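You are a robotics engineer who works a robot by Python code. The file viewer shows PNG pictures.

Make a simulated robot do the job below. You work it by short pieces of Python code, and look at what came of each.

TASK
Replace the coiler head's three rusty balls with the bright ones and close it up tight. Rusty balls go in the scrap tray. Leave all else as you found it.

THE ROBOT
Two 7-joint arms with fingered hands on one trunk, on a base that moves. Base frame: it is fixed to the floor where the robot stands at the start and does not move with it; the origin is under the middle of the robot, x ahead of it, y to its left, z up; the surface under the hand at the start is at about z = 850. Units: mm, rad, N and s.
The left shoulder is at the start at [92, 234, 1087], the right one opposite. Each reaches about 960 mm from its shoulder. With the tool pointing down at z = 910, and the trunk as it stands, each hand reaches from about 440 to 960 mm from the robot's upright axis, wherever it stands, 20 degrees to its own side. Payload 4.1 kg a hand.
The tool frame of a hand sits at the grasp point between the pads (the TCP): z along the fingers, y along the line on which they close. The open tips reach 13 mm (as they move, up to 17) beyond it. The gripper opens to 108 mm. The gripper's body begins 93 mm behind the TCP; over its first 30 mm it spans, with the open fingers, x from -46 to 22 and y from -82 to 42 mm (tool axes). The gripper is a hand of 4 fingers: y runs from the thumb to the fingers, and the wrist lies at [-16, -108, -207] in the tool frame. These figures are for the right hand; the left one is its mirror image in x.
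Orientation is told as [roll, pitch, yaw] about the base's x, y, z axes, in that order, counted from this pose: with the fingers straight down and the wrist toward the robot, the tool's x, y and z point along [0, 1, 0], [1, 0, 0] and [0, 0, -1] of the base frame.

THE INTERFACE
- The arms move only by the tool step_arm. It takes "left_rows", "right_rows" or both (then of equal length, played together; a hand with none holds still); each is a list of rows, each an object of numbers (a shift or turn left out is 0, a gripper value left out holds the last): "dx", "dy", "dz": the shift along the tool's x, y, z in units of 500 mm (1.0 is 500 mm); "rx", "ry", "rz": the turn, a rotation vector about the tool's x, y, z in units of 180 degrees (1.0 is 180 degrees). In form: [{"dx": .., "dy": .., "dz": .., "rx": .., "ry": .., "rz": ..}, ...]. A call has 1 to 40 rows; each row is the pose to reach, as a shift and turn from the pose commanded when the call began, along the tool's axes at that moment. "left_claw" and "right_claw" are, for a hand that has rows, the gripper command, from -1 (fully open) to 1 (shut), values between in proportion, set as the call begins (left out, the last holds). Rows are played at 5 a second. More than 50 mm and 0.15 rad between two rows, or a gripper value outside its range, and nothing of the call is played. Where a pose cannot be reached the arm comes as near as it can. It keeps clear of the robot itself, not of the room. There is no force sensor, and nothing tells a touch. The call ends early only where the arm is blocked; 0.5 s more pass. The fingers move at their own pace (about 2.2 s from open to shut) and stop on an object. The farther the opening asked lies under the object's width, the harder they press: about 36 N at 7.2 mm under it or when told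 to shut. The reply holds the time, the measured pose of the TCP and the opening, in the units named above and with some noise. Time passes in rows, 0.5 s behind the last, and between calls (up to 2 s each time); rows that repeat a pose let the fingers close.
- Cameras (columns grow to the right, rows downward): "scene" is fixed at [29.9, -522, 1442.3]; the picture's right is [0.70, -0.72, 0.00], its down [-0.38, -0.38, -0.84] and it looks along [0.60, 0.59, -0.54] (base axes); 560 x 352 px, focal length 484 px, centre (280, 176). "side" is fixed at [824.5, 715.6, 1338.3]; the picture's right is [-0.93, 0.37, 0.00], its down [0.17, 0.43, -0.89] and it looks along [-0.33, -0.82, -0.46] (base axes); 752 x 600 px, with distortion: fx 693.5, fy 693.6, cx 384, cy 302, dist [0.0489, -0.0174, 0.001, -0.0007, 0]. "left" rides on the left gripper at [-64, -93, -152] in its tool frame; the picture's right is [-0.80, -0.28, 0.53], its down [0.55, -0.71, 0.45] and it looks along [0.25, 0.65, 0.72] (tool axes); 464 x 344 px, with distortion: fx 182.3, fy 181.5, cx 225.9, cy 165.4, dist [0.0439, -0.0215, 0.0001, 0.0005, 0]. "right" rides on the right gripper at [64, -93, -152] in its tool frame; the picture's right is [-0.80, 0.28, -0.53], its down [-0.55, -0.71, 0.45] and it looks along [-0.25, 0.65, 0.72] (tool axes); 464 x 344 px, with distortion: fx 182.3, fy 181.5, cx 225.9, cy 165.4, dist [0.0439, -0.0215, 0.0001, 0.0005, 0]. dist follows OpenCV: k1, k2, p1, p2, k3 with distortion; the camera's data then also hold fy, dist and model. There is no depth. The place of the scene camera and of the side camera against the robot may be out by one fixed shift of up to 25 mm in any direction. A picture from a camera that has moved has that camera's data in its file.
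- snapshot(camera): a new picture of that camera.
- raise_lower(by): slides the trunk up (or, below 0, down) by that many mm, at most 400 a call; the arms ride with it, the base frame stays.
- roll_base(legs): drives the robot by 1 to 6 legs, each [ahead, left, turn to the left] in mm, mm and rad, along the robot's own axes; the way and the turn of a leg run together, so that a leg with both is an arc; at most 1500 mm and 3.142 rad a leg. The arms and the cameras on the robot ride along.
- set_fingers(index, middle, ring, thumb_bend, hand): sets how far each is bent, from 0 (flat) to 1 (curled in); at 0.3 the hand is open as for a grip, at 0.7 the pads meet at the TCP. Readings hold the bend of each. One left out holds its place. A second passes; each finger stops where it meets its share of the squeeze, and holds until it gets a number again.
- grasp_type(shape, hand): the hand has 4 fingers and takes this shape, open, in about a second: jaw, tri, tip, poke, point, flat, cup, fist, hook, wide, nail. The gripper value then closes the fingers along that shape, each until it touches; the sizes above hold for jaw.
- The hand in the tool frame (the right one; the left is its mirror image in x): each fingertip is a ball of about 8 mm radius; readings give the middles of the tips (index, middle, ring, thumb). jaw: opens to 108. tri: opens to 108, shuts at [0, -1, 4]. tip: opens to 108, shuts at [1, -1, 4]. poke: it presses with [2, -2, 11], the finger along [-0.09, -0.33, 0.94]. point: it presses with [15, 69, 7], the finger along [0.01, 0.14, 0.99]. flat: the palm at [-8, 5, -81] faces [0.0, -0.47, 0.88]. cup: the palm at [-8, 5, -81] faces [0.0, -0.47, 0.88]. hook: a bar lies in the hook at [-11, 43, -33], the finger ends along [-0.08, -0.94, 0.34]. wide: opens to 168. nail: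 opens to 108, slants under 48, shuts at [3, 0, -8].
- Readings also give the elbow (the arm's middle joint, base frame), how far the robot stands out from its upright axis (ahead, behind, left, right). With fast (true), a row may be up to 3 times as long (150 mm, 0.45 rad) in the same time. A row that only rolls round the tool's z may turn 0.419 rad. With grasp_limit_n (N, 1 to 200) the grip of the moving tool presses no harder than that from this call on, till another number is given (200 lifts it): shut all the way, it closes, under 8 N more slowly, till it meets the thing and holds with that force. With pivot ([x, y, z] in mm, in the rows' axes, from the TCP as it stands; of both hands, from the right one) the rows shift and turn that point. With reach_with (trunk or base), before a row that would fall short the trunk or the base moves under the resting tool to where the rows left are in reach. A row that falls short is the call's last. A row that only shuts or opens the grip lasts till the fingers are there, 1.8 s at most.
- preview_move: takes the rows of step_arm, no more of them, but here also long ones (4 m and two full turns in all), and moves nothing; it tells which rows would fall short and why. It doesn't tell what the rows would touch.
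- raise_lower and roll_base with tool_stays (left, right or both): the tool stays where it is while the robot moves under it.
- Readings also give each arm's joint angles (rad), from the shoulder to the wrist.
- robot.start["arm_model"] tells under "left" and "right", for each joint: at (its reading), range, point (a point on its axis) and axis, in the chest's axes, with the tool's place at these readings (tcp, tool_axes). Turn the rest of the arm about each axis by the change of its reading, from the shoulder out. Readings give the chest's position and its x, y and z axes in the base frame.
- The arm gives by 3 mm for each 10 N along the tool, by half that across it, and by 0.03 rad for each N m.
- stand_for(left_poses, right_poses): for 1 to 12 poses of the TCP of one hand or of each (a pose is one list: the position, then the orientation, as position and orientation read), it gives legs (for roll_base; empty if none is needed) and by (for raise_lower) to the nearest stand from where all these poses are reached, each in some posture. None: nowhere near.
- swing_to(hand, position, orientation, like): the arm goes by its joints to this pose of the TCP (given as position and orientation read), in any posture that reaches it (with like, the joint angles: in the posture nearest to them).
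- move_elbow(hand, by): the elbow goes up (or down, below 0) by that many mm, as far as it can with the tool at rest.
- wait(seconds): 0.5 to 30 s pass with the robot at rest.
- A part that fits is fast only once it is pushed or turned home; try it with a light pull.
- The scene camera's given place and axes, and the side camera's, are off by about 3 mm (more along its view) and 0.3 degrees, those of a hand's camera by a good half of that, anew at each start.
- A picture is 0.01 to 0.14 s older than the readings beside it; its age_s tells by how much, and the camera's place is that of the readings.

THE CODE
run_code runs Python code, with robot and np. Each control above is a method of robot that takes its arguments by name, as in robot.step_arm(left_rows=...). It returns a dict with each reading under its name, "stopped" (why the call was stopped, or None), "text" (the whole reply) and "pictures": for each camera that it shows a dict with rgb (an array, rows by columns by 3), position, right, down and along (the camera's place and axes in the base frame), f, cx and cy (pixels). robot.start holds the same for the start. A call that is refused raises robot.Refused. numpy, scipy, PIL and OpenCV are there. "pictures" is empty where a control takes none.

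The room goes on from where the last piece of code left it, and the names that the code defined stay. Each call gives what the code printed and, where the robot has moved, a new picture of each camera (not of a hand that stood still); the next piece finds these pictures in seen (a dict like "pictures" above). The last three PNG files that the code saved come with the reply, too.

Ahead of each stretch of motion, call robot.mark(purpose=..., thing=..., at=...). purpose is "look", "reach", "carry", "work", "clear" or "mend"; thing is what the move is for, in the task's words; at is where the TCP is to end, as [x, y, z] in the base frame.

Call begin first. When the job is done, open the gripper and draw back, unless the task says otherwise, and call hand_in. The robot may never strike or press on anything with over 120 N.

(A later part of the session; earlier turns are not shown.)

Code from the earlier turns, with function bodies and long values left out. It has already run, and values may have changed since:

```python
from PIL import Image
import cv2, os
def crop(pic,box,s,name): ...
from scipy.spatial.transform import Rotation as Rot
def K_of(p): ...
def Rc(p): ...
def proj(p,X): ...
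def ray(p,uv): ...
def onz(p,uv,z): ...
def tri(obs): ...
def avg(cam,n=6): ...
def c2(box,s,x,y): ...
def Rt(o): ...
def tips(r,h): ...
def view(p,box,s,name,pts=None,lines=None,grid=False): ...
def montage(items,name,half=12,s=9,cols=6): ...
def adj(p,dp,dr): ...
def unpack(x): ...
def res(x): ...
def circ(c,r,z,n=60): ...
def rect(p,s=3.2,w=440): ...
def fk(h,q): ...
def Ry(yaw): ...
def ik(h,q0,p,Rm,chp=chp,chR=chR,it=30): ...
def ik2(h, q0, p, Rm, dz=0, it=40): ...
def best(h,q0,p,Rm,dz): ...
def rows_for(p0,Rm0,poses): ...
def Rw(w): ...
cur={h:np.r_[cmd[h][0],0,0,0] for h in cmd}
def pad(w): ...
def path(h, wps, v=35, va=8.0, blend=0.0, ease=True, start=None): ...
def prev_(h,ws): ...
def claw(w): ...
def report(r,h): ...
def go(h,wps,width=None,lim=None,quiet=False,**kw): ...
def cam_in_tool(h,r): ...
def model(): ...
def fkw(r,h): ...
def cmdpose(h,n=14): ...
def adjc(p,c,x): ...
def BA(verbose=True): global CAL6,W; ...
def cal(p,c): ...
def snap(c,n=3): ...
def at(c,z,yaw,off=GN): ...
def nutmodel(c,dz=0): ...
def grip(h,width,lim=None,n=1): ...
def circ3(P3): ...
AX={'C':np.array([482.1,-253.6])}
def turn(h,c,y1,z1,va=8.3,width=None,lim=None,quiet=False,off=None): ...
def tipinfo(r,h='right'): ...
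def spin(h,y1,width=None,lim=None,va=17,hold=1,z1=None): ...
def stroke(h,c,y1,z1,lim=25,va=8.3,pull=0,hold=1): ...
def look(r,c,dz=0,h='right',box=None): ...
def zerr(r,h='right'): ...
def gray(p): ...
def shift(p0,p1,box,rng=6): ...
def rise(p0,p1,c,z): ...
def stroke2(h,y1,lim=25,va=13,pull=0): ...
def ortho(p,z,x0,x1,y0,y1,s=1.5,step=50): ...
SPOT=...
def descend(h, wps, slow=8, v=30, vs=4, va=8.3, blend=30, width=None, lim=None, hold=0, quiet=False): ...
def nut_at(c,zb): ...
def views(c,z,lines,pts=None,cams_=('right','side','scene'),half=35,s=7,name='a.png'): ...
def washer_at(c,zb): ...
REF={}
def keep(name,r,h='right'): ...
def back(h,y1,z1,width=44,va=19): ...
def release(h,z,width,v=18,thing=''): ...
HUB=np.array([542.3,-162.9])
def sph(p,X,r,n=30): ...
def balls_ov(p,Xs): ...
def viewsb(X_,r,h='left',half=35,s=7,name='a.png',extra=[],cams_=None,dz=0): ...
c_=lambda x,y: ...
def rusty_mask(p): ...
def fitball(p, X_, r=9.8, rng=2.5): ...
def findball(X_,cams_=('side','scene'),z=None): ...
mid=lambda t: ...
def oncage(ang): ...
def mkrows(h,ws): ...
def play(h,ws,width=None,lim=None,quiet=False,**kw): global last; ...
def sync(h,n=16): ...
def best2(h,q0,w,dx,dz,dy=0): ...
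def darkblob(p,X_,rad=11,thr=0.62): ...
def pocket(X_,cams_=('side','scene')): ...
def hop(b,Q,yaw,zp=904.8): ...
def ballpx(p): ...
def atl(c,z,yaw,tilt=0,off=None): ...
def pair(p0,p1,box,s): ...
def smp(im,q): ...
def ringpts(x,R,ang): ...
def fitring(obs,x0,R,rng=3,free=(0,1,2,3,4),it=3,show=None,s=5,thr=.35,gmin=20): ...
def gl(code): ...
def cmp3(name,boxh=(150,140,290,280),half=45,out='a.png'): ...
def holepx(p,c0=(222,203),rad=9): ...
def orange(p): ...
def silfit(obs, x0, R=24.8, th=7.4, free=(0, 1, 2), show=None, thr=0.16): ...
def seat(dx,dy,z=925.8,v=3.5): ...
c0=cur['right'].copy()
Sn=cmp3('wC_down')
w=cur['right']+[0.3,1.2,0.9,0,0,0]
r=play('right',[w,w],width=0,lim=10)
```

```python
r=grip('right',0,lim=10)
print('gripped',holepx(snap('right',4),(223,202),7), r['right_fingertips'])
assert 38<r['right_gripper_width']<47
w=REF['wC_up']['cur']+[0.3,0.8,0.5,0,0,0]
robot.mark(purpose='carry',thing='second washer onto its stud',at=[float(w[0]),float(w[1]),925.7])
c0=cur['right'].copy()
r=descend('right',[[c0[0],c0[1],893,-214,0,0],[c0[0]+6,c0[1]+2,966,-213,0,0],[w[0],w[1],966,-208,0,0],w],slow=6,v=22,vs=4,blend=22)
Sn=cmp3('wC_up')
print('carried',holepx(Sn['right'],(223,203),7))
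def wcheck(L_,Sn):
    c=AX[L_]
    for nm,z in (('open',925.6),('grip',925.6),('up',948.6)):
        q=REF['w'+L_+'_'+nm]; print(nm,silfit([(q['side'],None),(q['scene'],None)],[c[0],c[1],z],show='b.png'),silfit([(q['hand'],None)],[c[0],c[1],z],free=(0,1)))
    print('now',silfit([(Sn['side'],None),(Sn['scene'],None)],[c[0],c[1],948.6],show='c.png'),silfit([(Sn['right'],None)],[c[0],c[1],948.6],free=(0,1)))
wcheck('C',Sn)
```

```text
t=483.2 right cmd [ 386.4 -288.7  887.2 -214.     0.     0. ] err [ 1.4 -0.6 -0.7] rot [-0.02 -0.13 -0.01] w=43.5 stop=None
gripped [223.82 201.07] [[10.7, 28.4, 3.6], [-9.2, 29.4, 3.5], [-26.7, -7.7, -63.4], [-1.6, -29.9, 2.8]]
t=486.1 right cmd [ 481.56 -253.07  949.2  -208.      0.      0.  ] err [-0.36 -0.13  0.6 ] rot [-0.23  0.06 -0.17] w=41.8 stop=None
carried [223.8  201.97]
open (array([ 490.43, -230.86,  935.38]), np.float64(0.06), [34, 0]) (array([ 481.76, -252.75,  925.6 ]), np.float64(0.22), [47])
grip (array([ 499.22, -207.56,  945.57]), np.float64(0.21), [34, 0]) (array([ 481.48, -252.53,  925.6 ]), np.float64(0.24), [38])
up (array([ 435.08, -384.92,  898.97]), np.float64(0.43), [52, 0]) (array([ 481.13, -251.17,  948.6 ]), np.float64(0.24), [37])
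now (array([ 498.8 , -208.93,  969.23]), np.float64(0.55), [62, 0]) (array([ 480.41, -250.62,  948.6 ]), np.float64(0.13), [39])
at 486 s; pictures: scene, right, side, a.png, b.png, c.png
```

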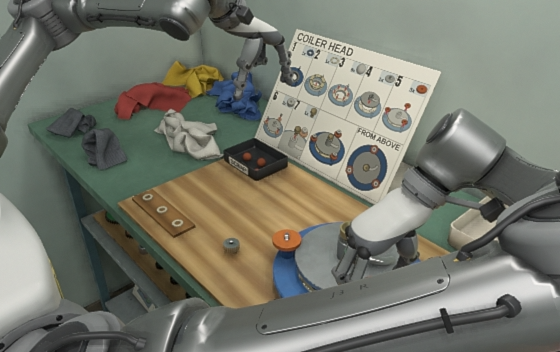

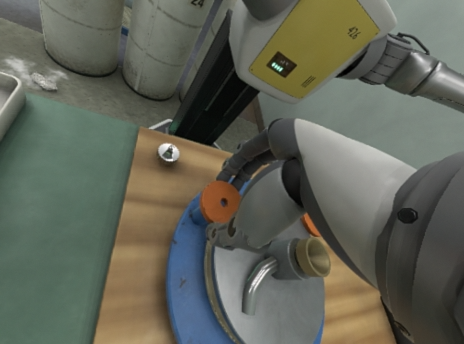

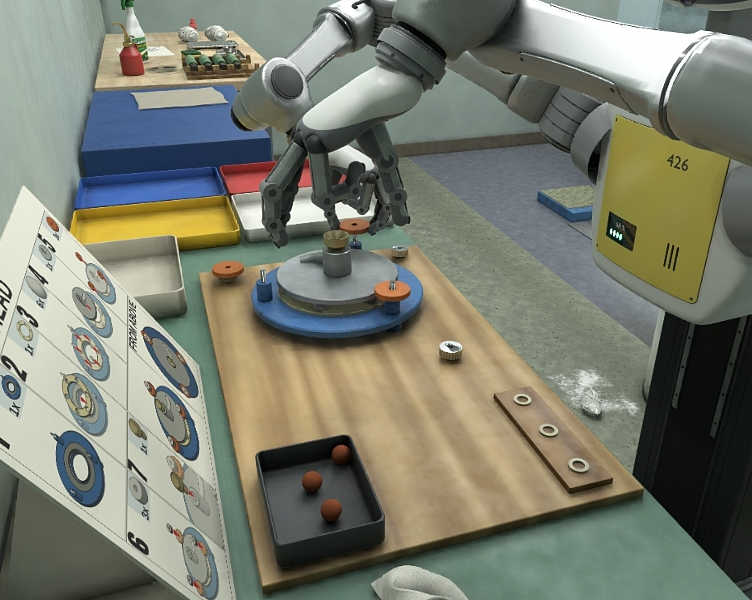

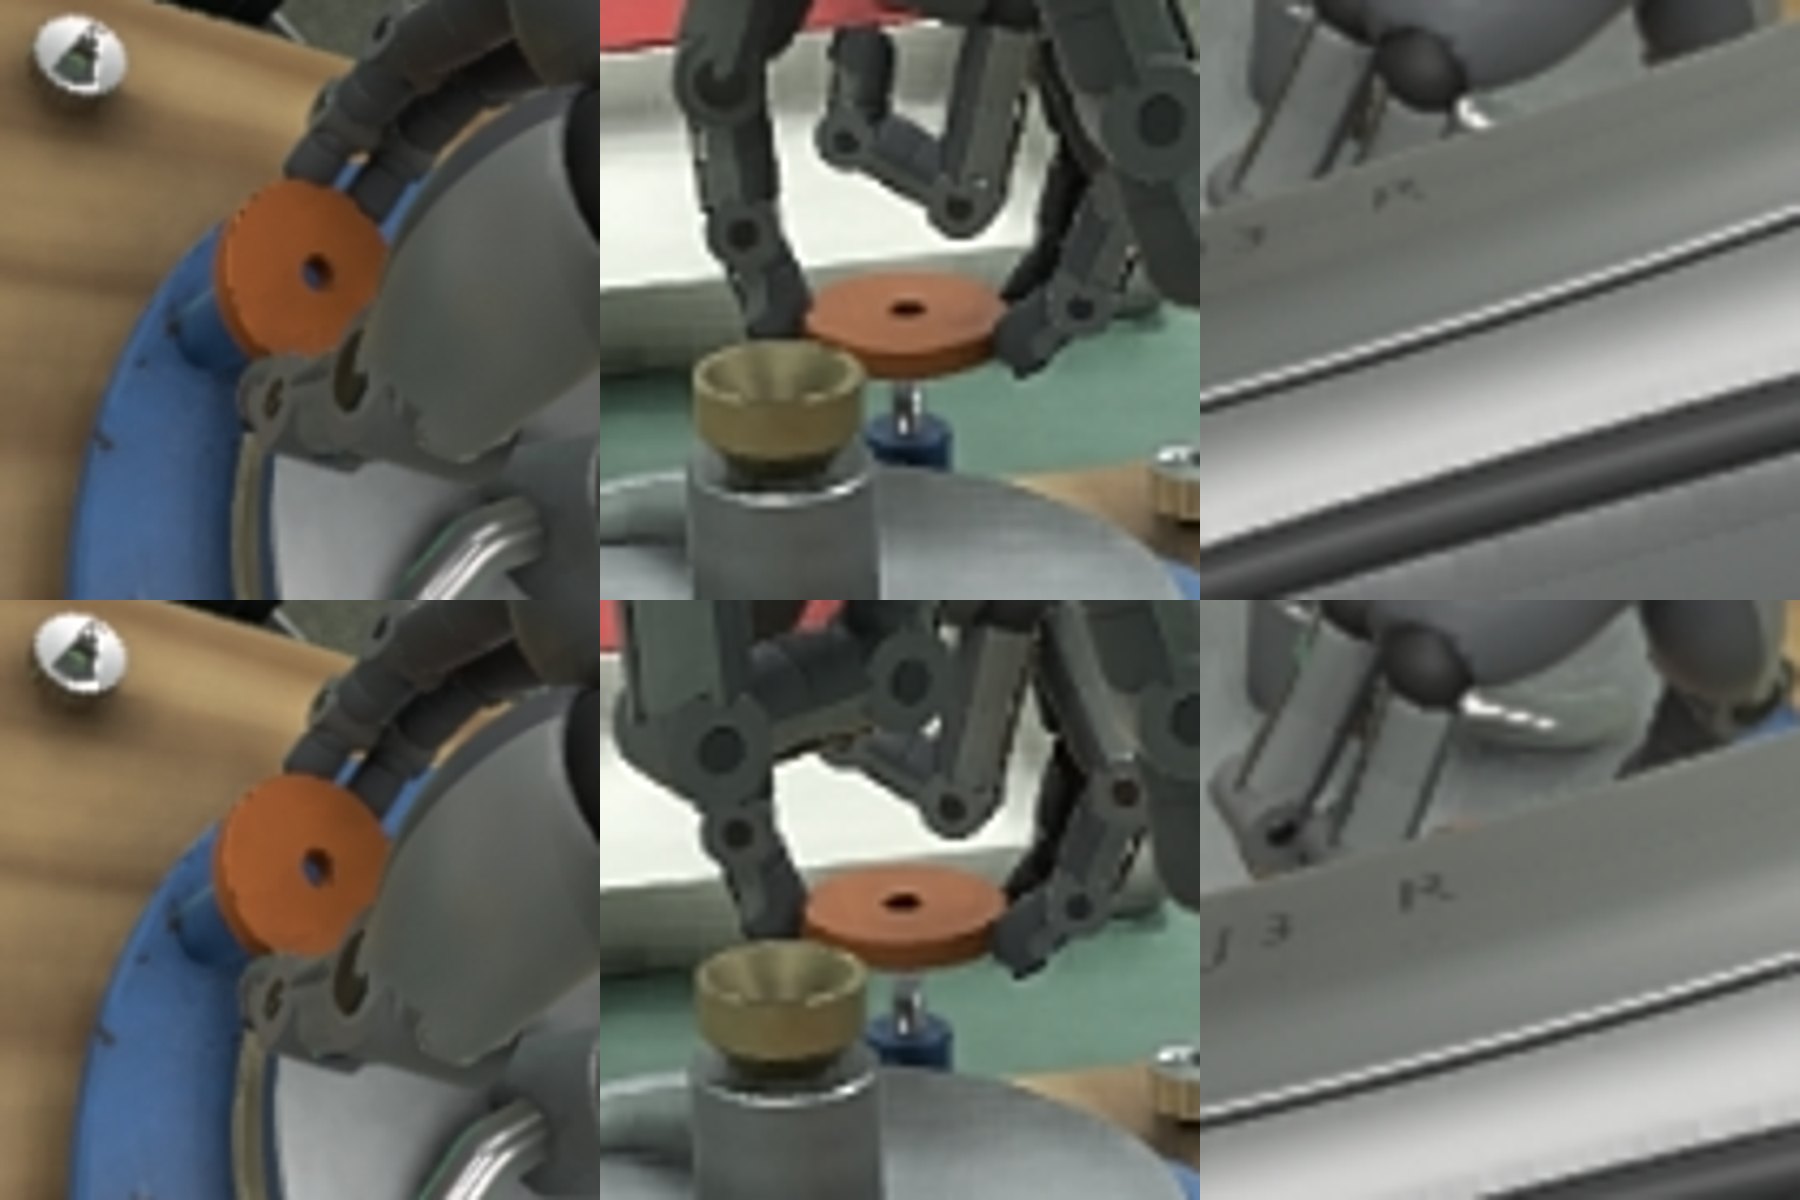

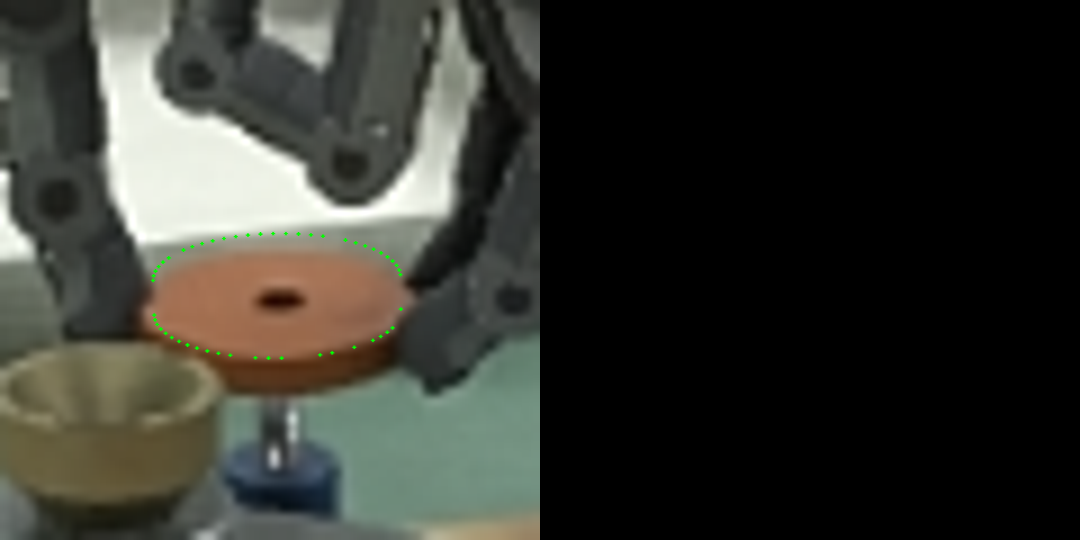

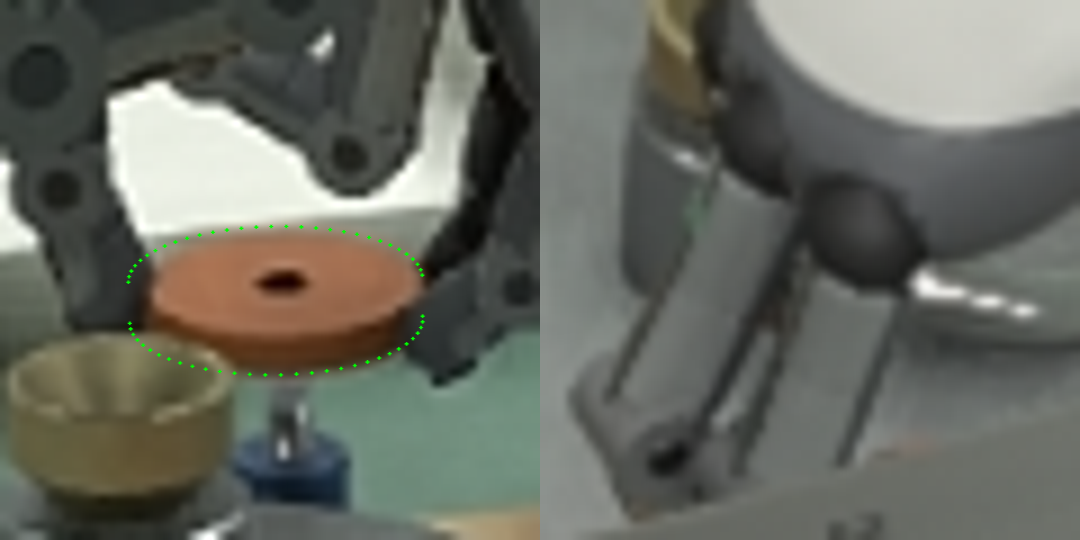

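```python
def hmap(p,uv):
    # world point under a pixel for the static parts: plate top, blue base top, board
    X=onz(p,uv,917.0)
    rr=np.linalg.norm(X[:2]-HUB)
    if rr<91.5: return X if rr>30 else None
    X=onz(p,uv,887.0); rr=np.linalg.norm(X[:2]-HUB)
    if rr<ROUT+2: return X
    X=onz(p,uv,862.5)
    return X if (372<X[0]<720 and -320<X[1]<320) else None
p=snap('side',6); print(fitring([(p,np.arange(-10,170,3)),(REF['pl_aside']['scene'],np.arange(60,330,3))],[542.3,-162.9,887,0,0],130,rng=5,free=(0,1,2),show='b.png'))
q=REF['wC_up']
print('hand bg',[shift(q['hand'],Sn['right'],bx,4) for bx in ((160,230,205,300),(165,190,200,235),(186,204,203,228),(155,140,185,170))])
print('hand washer',shift(q['hand'],Sn['right'],(203,190,232,216),4))
print('side washer',shift(q['side'],Sn['side'],(343,217,368,232),4))
for nm,pp,z in (('open',REF['wC_open']['side'],925.6),('grip',REF['wC_grip']['side'],925.6),('up',q['side'],948.6),('now',Sn['side'],948.6)):
    print(nm,silfit([(pp,None)],[481.9,-253.3,z],free=(0,2)))
```

```text
(array([ 543.55, -166.08,  890.17,    0.  ,    0.  ]), np.float64(0.62), [54, 78])
hand bg [(array([ 0.38, -1.12]), 0.9924757480621338), (array([ 0.38, -0.88]), 0.995303213596344), (array([ 0.12, -1.  ]), 0.9921274781227112), (array([ 0. , -0.5]), 0.9928680062294006)]
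hand washer (array([ 0.  , -1.25]), 0.9838230013847351)
side washer (array([-0.5 , -0.75]), 0.9312193393707275)
open (array([ 481.88, -253.3 ,  925.55]), np.float64(0.09), [36])
grip (array([ 481.75, -253.3 ,  925.44]), np.float64(0.22), [36])
up (array([ 478.65, -253.3 ,  948.67]), np.float64(0.74), [51])
now (array([ 482.15, -253.3 ,  951.35]), np.float64(0.86), [59])
at 486 s; pictures: b.png
```

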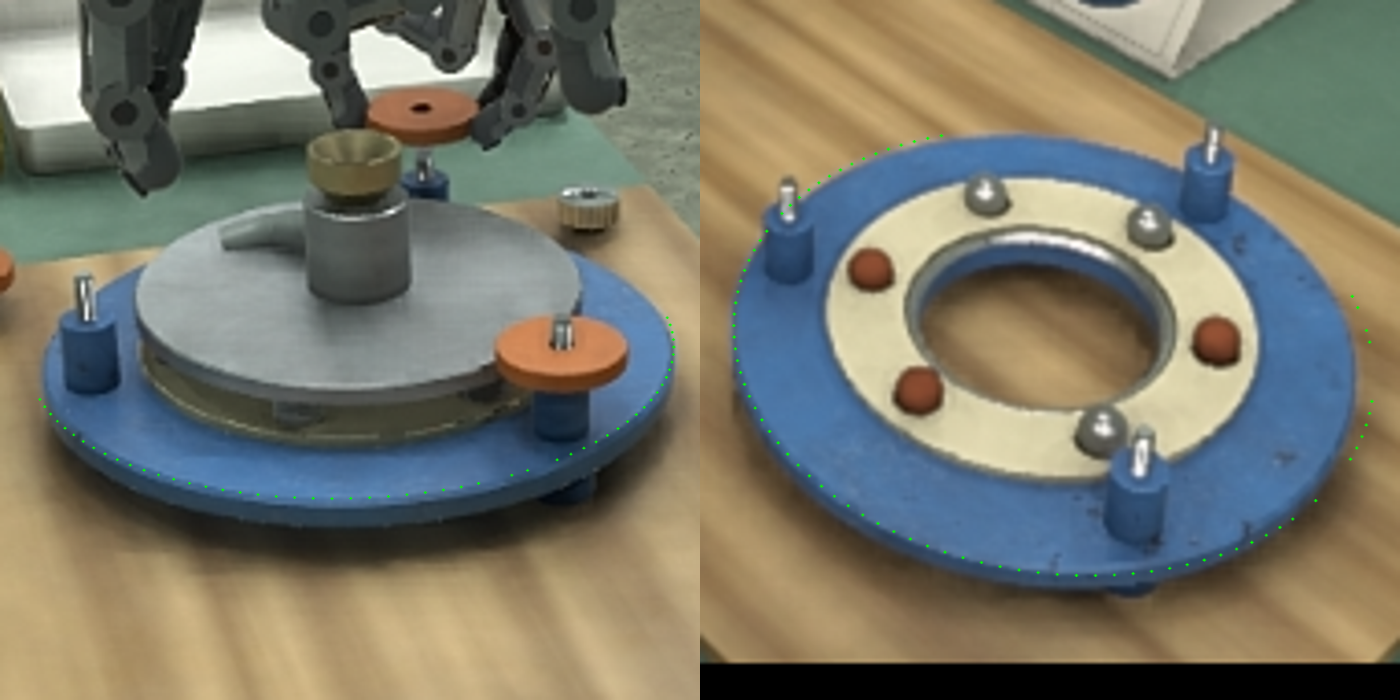

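```python
ROUT=127.0
def rays(p,uv):
    K,d=K_of(p); n=cv2.undistortPoints(uv.reshape(-1,1,2).astype(np.float64),K,np.array(d,float))[:,0]
    return np.c_[n,np.ones(len(n))]@Rc(p)
HM=np.zeros((344,464),np.uint8)
cv2.fillPoly(HM,[np.array([[464,140],[420,150],[300,108],[265,112],[225,140],[205,172],[190,195],[196,228],[197,255],[225,268],[275,265],[310,235],[360,310],[400,344],[464,344]])],1)
def hp(p):
    g=np.log(p['rgb'].astype(np.float32)+12); return cv2.GaussianBlur(g,(0,0),.9)-cv2.GaussianBlur(g,(0,0),4)
def statpts(p,excl=()):
    ys,xs=np.mgrid[8:336,8:456]; uv=np.c_[xs.ravel(),ys.ravel()].astype(float)
    d=rays(p,uv); o=p['position']; X=np.full((len(uv),3),np.nan); dn=d[:,2]<-.15
    hit=lambda z:o+d*((z-o[2])/d[:,2])[:,None]
    rad=lambda Y:np.linalg.norm(Y[:,:2]-HUB,axis=1)
    Yb,Yh,Yc,Yp=hit(862.5),hit(887.),hit(894.),hit(917.)
    m=dn&(Yb[:,0]>372)&(Yb[:,0]<735)&(np.abs(Yb[:,1])<315); X[m]=Yb[m]
    m=dn&(rad(Yh)<ROUT+14); X[m]=np.nan
    m=dn&(rad(Yh)<ROUT+5); X[m]=Yh[m]
    m=dn&(rad(Yc)<92); X[m]=Yc[m]
    m=dn&(rad(Yp)<93); X[m]=Yp[m]
    for c,R,z0,z1 in [(HUB,32,917,970),(HUB+[12,-45],35,917,935)]+[(AX[k],30,887,945) for k in 'ABC']+[(SPOT['n'+k],30,862,890) for k in 'ABC']+list(excl):
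        for z in np.arange(z0,z1+1,8): X[np.linalg.norm(hit(z)[:,:2]-np.array(c[:2]),axis=1)<R]=np.nan
    ok=np.isfinite(X[:,0])&(cv2.dilate(HM,np.ones((9,9)))[ys.ravel(),xs.ravel()]==0)&(np.linalg.norm(np.nan_to_num(X)-o,axis=1)<380)
    return uv[ok],X[ok]
def moved(p,v,piv):
    q=dict(p); M=Rot.from_rotvec(v[3:]/200).as_matrix()
    q['position']=piv+M@(p['position']-piv)+v[:3]
    for k in ('right','down','along'): q[k]=M@p[k]
    return q
def register(p0,p1,piv,show=None):
    uv,X=statpts(p0); h0,h1=hp(p0),hp(p1)
    u1=proj(p1,X); ok=(u1[:,0]>8)&(u1[:,0]<455)&(u1[:,1]>8)&(u1[:,1]<335); uv,X,u1=uv[ok],X[ok],u1[ok]
    ok=cv2.dilate(HM,np.ones((9,9)))[u1[:,1].astype(int),u1[:,0].astype(int)]==0; uv,X=uv[ok],X[ok]
    gm=np.abs(cv2.Sobel(h0,cv2.CV_32F,1,0)).sum(2)+np.abs(cv2.Sobel(h0,cv2.CV_32F,0,1)).sum(2)
    g=gm[uv[:,1].astype(int),uv[:,0].astype(int)]; i=np.argsort(-g)[:9000]; uv,X=uv[i],X[i]
    a=h0[uv[:,1].astype(int),uv[:,0].astype(int)]
    from scipy.ndimage import map_coordinates as mc
    def f(v):
        u=proj(moved(p1,v,piv),X); return np.r_[np.concatenate([mc(h1[...,c],[u[:,1],u[:,0]],order=1)-a[:,c] for c in range(3)]),v[3:]*.02]
    v=np.zeros(6)
    for it in range(25):
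        r0=f(v); J=np.array([(f(v+e*.1)-r0)/.1 for e in np.eye(6)]).T; w=1/(1+(r0/.04)**2)
        dv=-np.linalg.solve(J.T@(J*w[:,None]),J.T@(w*r0)); v+=dv
        if np.abs(dv).max()<.005: break
    if show:
        im=p0['rgb'].copy(); im[uv[:,1].astype(int),uv[:,0].astype(int),1]=255; Image.fromarray(cv2.resize(im,None,fx=2,fy=2)).save(show)
    return moved(p1,v,piv),v,np.std(r0)/np.std(a)
def joint(hand,side,x0):
    return silfit([(hand,None),(side,None)],x0)
for L_ in 'AC':
    g=REF['w'+L_+'_grip']; c=AX[L_]
    x0=silfit([(g['hand'],None)],[c[0],c[1],925.5],free=(0,1))[0]; print(L_,'seated in ref frame',x0)
    for nm,pp in [('up',REF['w'+L_+'_up']['hand'])]+([('now',Sn['right'])] if L_=='C' else []):
        pr,v,e=register(g['hand'],pp,np.r_[c,948.],show='b.png')
        print(nm,v,round(e,2),[silfit([(pr,None)],[c[0],c[1],z],free=(0,1))[0]-x0 for z in (948.3,949.3)],silfit([(pr,None)],[c[0],c[1],948.6])[0]-x0)
def darkc(p,u,rad=5):
    u=np.round(u).astype(int); return holepx(p,(u[0],u[1]),rad)
for nm,pp in (('up',q['side']),('now',Sn['side'])):
    u=proj(pp,[481.88,-253.3,948.6])[0]; print(nm,darkc(pp,u,4)-u)
```

```text
A seated in ref frame [495.25 -65.84 925.5 ]
up [-0.29 -0.17 -3.18  1.39 -0.22 -0.14] 0.29 [array([-1.15, -0.11, 22.8 ]), array([-1.79, -0.28, 23.8 ])] [ 2.03  0.77 17.68]
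C seated in ref frame [ 481.44 -252.48  925.5 ]
up [ 1.06 -0.56  0.3   0.24  2.87  1.91] 0.35 [array([ 0.39,  1.  , 22.8 ]), array([ 0.79,  0.54, 23.8 ])] [-0.72  2.18 20.38]
now [ 2.82 -2.98  1.02  3.93  7.84  4.66] 0.33 [array([ 0.63, -0.29, 22.8 ]), array([ 1.1 , -0.76, 23.8 ])] [ 3.14 -2.9  27.49]
up [0.67 0.18]
now [-0.04 -0.81]
at 486 s; pictures: b.png
```

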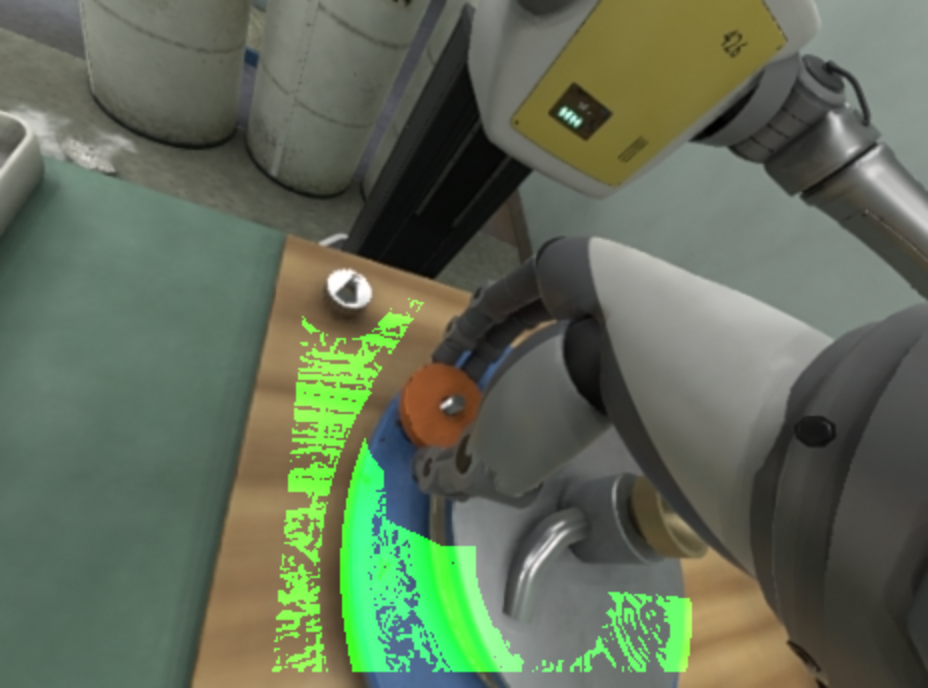

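```python
r=seat(-0.3,0.2,925.6)
print(zerr(r))
Sn=cmp3('wC_grip')
print('now',silfit([(Sn['side'],None)],[481.9,-253.3,925.5],free=(0,2),show='c.png'),holepx(Sn['right'],(223,203),7))
```

```text
t=488.2 right cmd [ 481.26 -252.87  925.6  -208.      0.      0.  ] err [ 0.64 -1.83 -0.6 ] rot [-0.23  0.06 -0.17] w=42.0 stop=None
(np.float64(-0.6000000000000227), np.float64(0.8999999999999773))
now (array([ 482.23, -253.3 ,  927.02]), np.float64(0.23), [35]) [226.49 202.53]
at 488 s; pictures: scene, right, side, a.png, c.png
```

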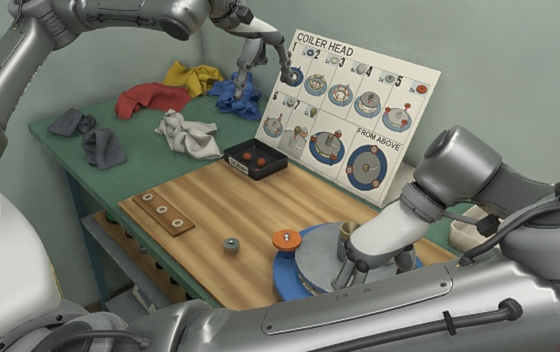

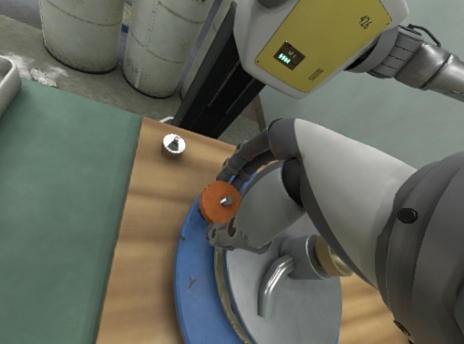

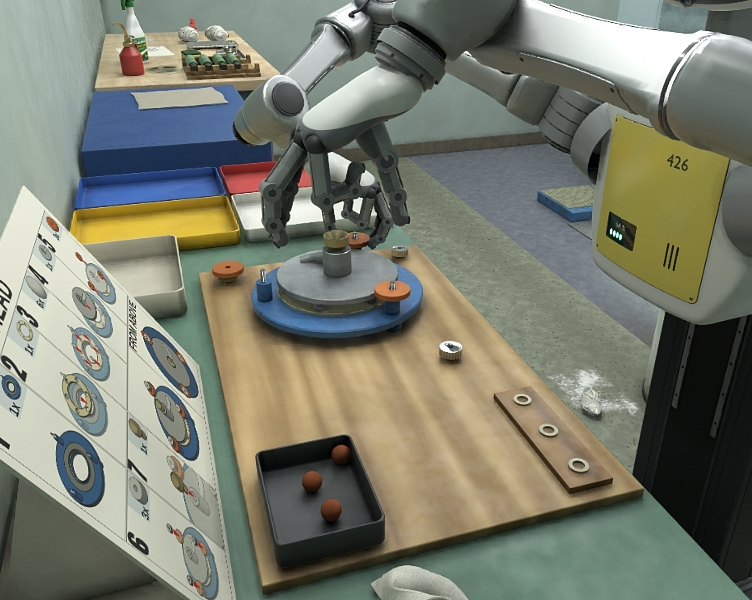

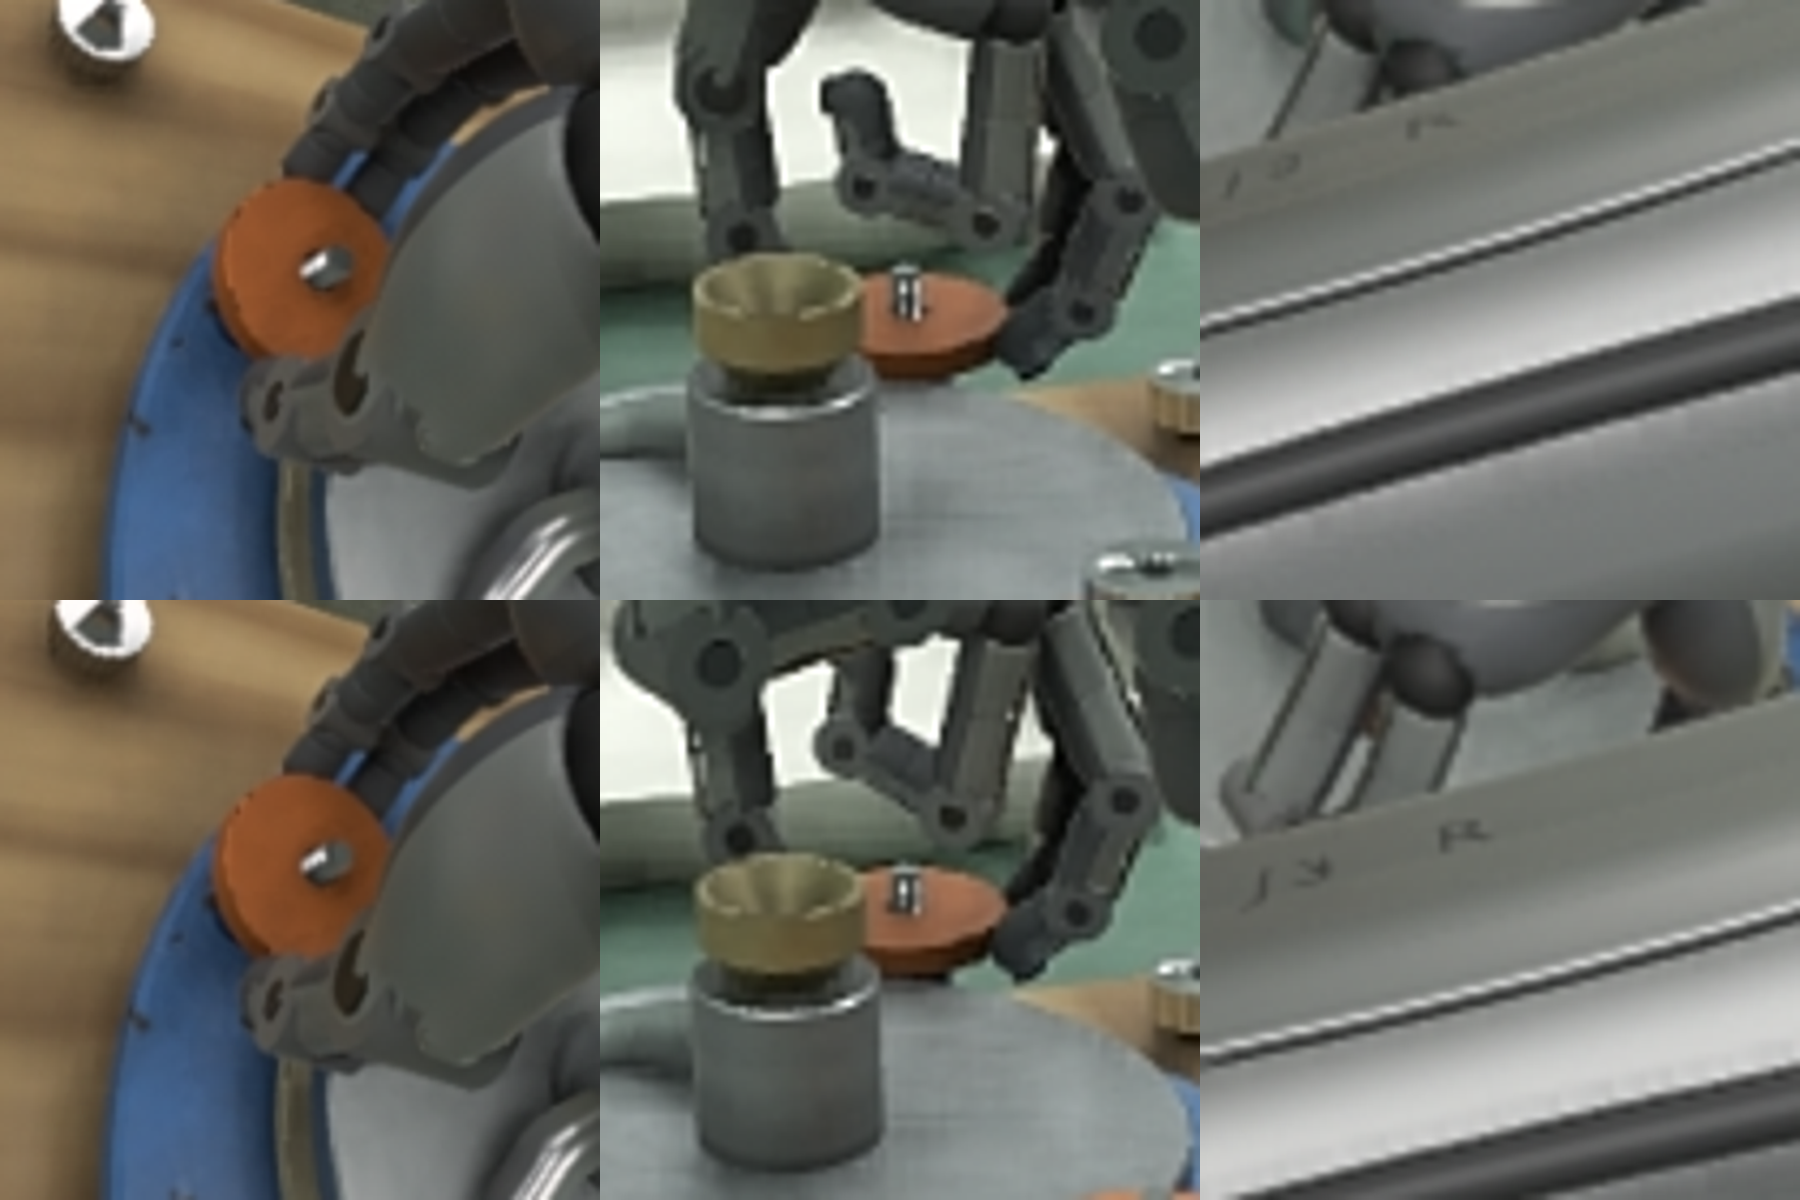

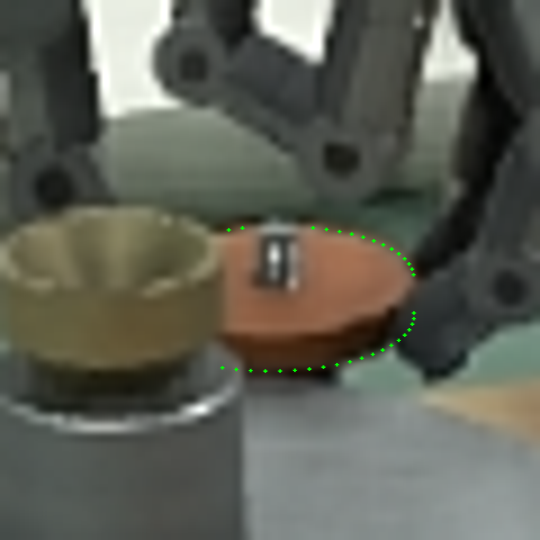

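```python
r=play('right',[cur['right']+[0,0,-1.3,0,0,0]],quiet=True)
r=release('right',956,64,thing='second washer')
w=np.array([680.56,-304.0,886.8,-279,0,0])
robot.mark(purpose='reach',thing='third washer',at=[float(x) for x in w[:3]])
c0=cur['right'].copy()
r=descend('right',[[c0[0]+8,c0[1]-6,975,-210,0,0],[670,-303,965,-275,0,0],[w[0],w[1],925,-279,0,0],w],slow=12,v=32,vs=6,blend=30,width=66)
print(zerr(r))
Sn=cmp3('wB_down')
print('now open',holepx(Sn['right'],(222,202),7))
print('C',silfit([(Sn['side'],None),(Sn['scene'],None)],[481.9,-253.3,925.5],free=(0,2),show='c.png'))
```

```text
t=494.3 right cmd [ 680.56 -304.    886.8  -279.      0.      0.  ] err [-0.36  0.2   0.  ] rot [-0.07 -0.05  0.3 ] w=66.0 stop=None
(np.float64(0.0), np.float64(0.20000000000004547))
now open [222.38 201.96]
C (array([ 481.78, -253.3 ,  925.55]), np.float64(0.18), [35, 22])
at 494 s; pictures: scene, right, side, a.png, c.png
```

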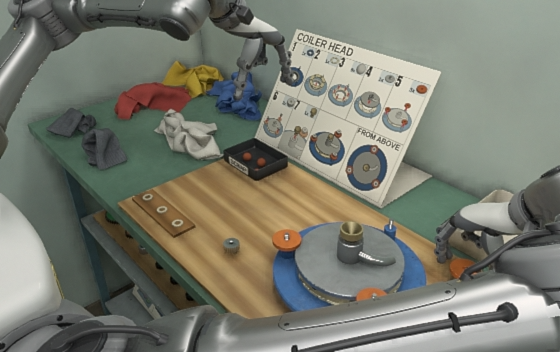

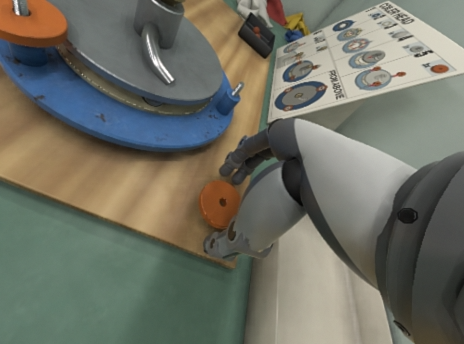

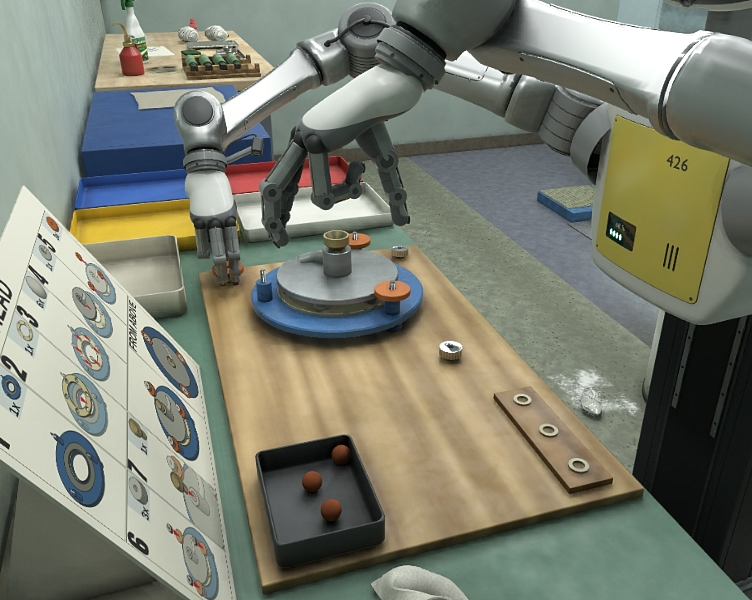

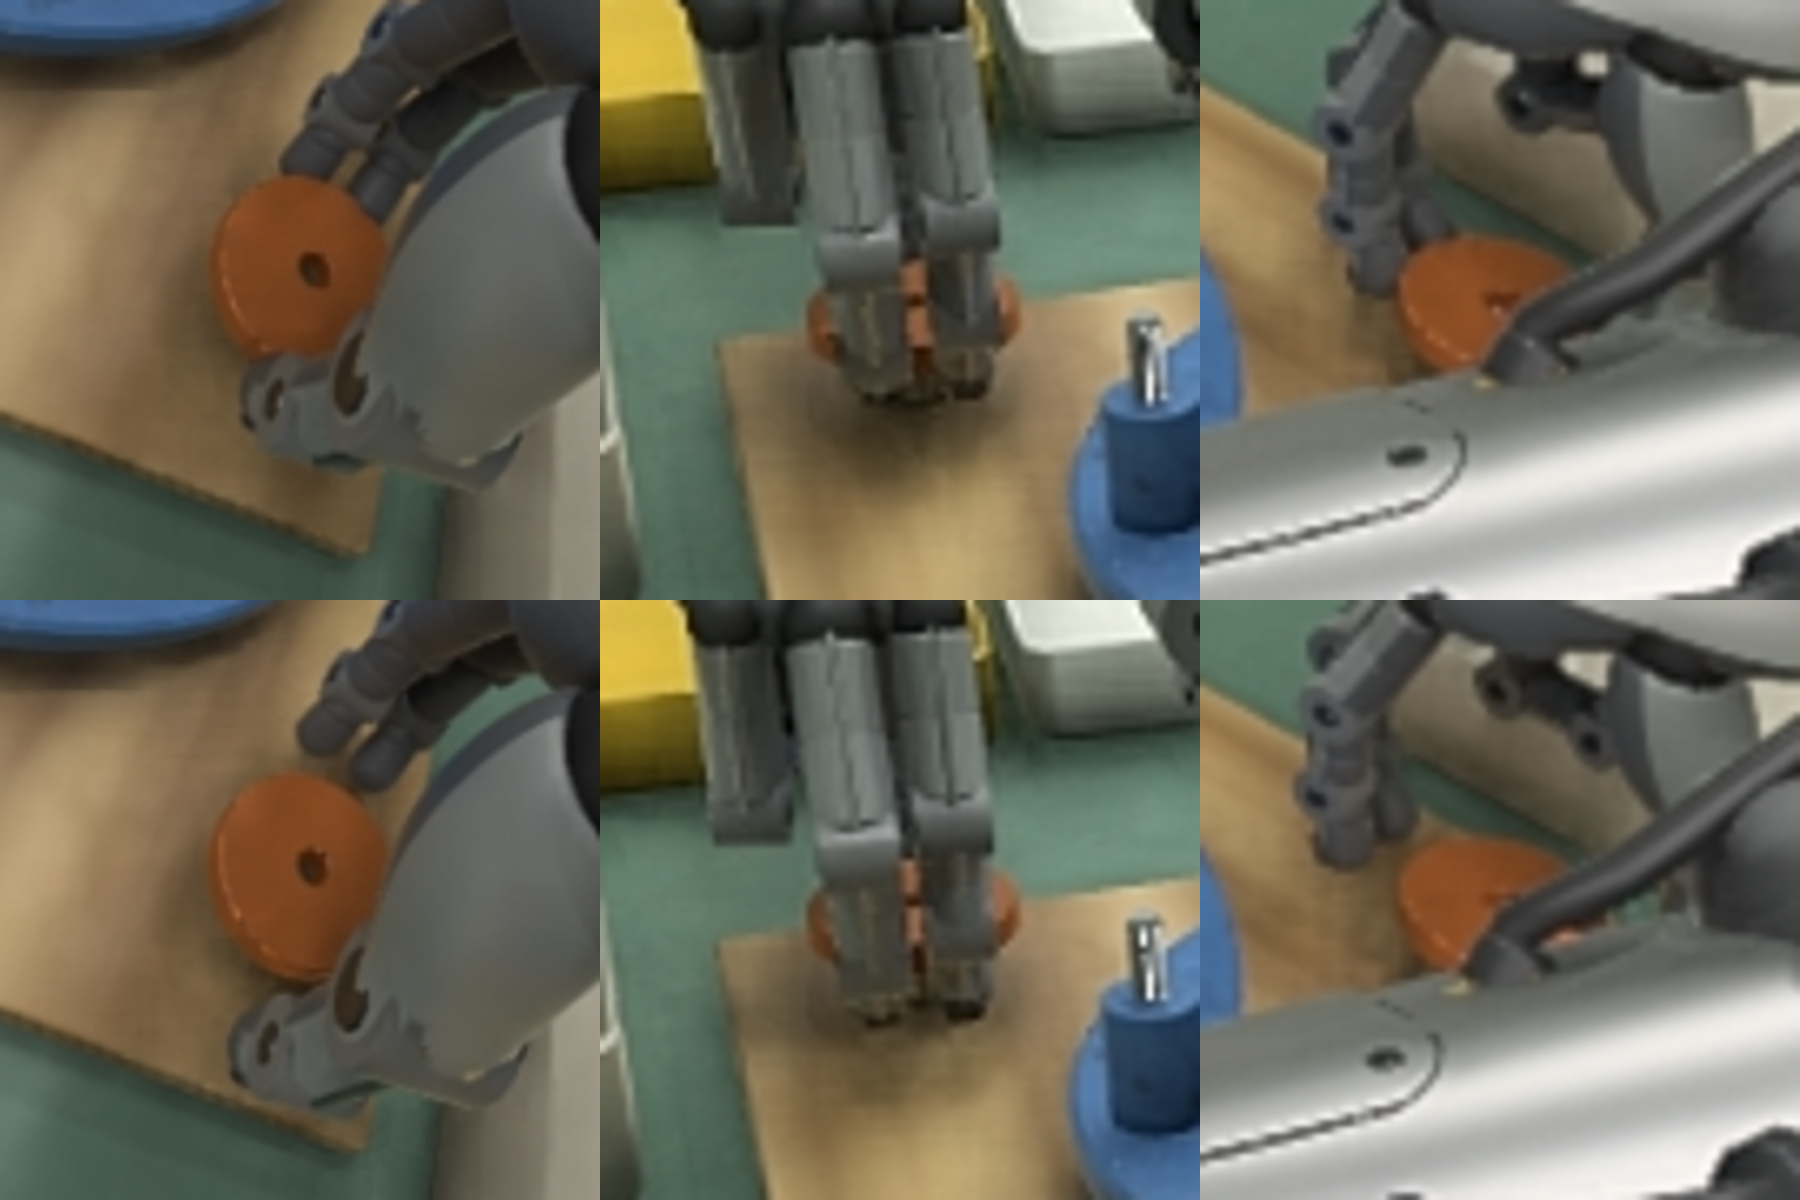

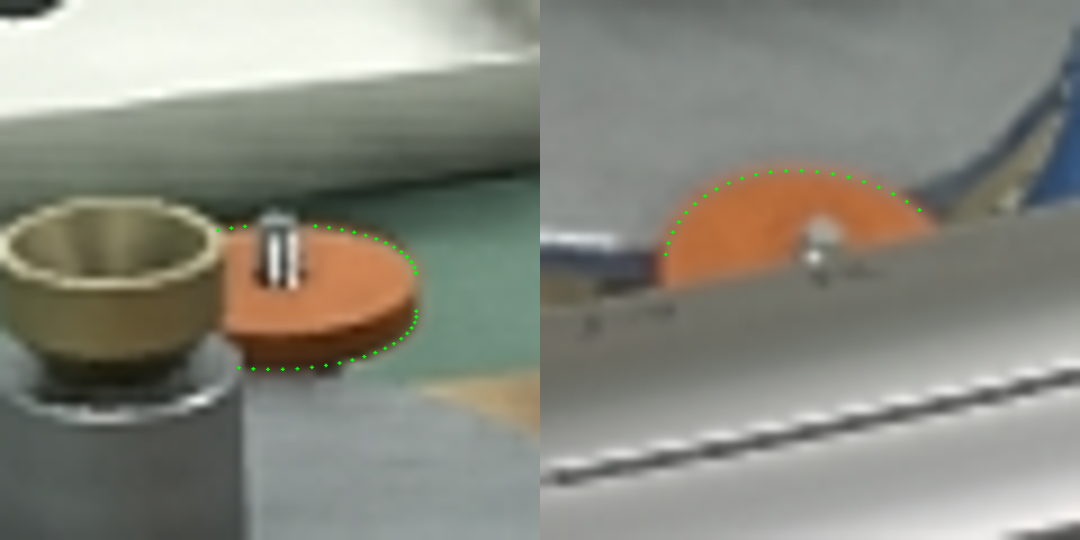

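```python
r=grip('right',0,lim=10)
print('gripped',holepx(snap('right',4),(223,202),7), r['right_fingertips'])
assert 38<r['right_gripper_width']<47
w=REF['wB_up']['cur'].copy()
robot.mark(purpose='carry',thing='third washer onto its stud',at=[float(w[0]),float(w[1]),925.7])
c0=cur['right'].copy()
r=descend('right',[[c0[0],c0[1],893,-279,0,0],[c0[0]-2,c0[1]+8,966,-279,0,0],[w[0],w[1],966,-279,0,0],w],slow=6,v=22,vs=4,blend=22)
Sn=cmp3('wB_up')
print('carried',holepx(Sn['right'],(223,203),7))
wcheck('B',Sn)
q=REF['wB_up']
print('hand bg',[shift(q['hand'],Sn['right'],bx,4) for bx in ((130,180,195,230),(186,204,203,228))])
print('hand washer',shift(q['hand'],Sn['right'],(203,190,232,216),4))
```

```text
t=496.2 right cmd [ 680.56 -304.    886.8  -279.      0.      0.  ] err [-0.36  0.1  -0.1 ] rot [-0.11  0.02  0.07] w=40.2 stop=None
gripped [222.   203.06] [[10.5, 26.2, 3.2], [-9.9, 25.3, 3.9], [-26.8, -7.7, -66.0], [-2.8, -31.6, 3.2]]
t=499.5 right cmd [ 650.36 -169.88  948.7  -279.      0.      0.  ] err [ 0.74  0.08 -0.2 ] rot [-0.11  0.02  0.07] w=39.2 stop=None
carried [222.18 203.11]
open (array([ 650.63, -169.75,  925.22]), np.float64(0.11), [15, 34]) (array([ 651.79, -171.12,  925.6 ]), np.float64(0.17), [49])
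grip (array([ 650.31, -169.58,  925.1 ]), np.float64(0.1), [14, 32]) (array([ 651.53, -170.62,  925.6 ]), np.float64(0.18), [41])
up (array([ 649.65, -170.6 ,  947.92]), np.float64(0.11), [18, 38]) (array([ 652.85, -170.44,  948.6 ]), np.float64(0.22), [39])
now (array([ 649.36, -172.99,  948.36]), np.float64(0.12), [22, 58]) (array([ 652.2 , -172.92,  948.6 ]), np.float64(0.2), [41])
hand bg [(array([ 1.12, -3.75]), 0.9901521801948547), (array([-1.75, -1.25]), 0.9647968411445618)]
hand washer (array([-0.88,  0.88]), 0.8519468903541565)
at 499 s; pictures: scene, right, side, a.png, b.png, c.png
```

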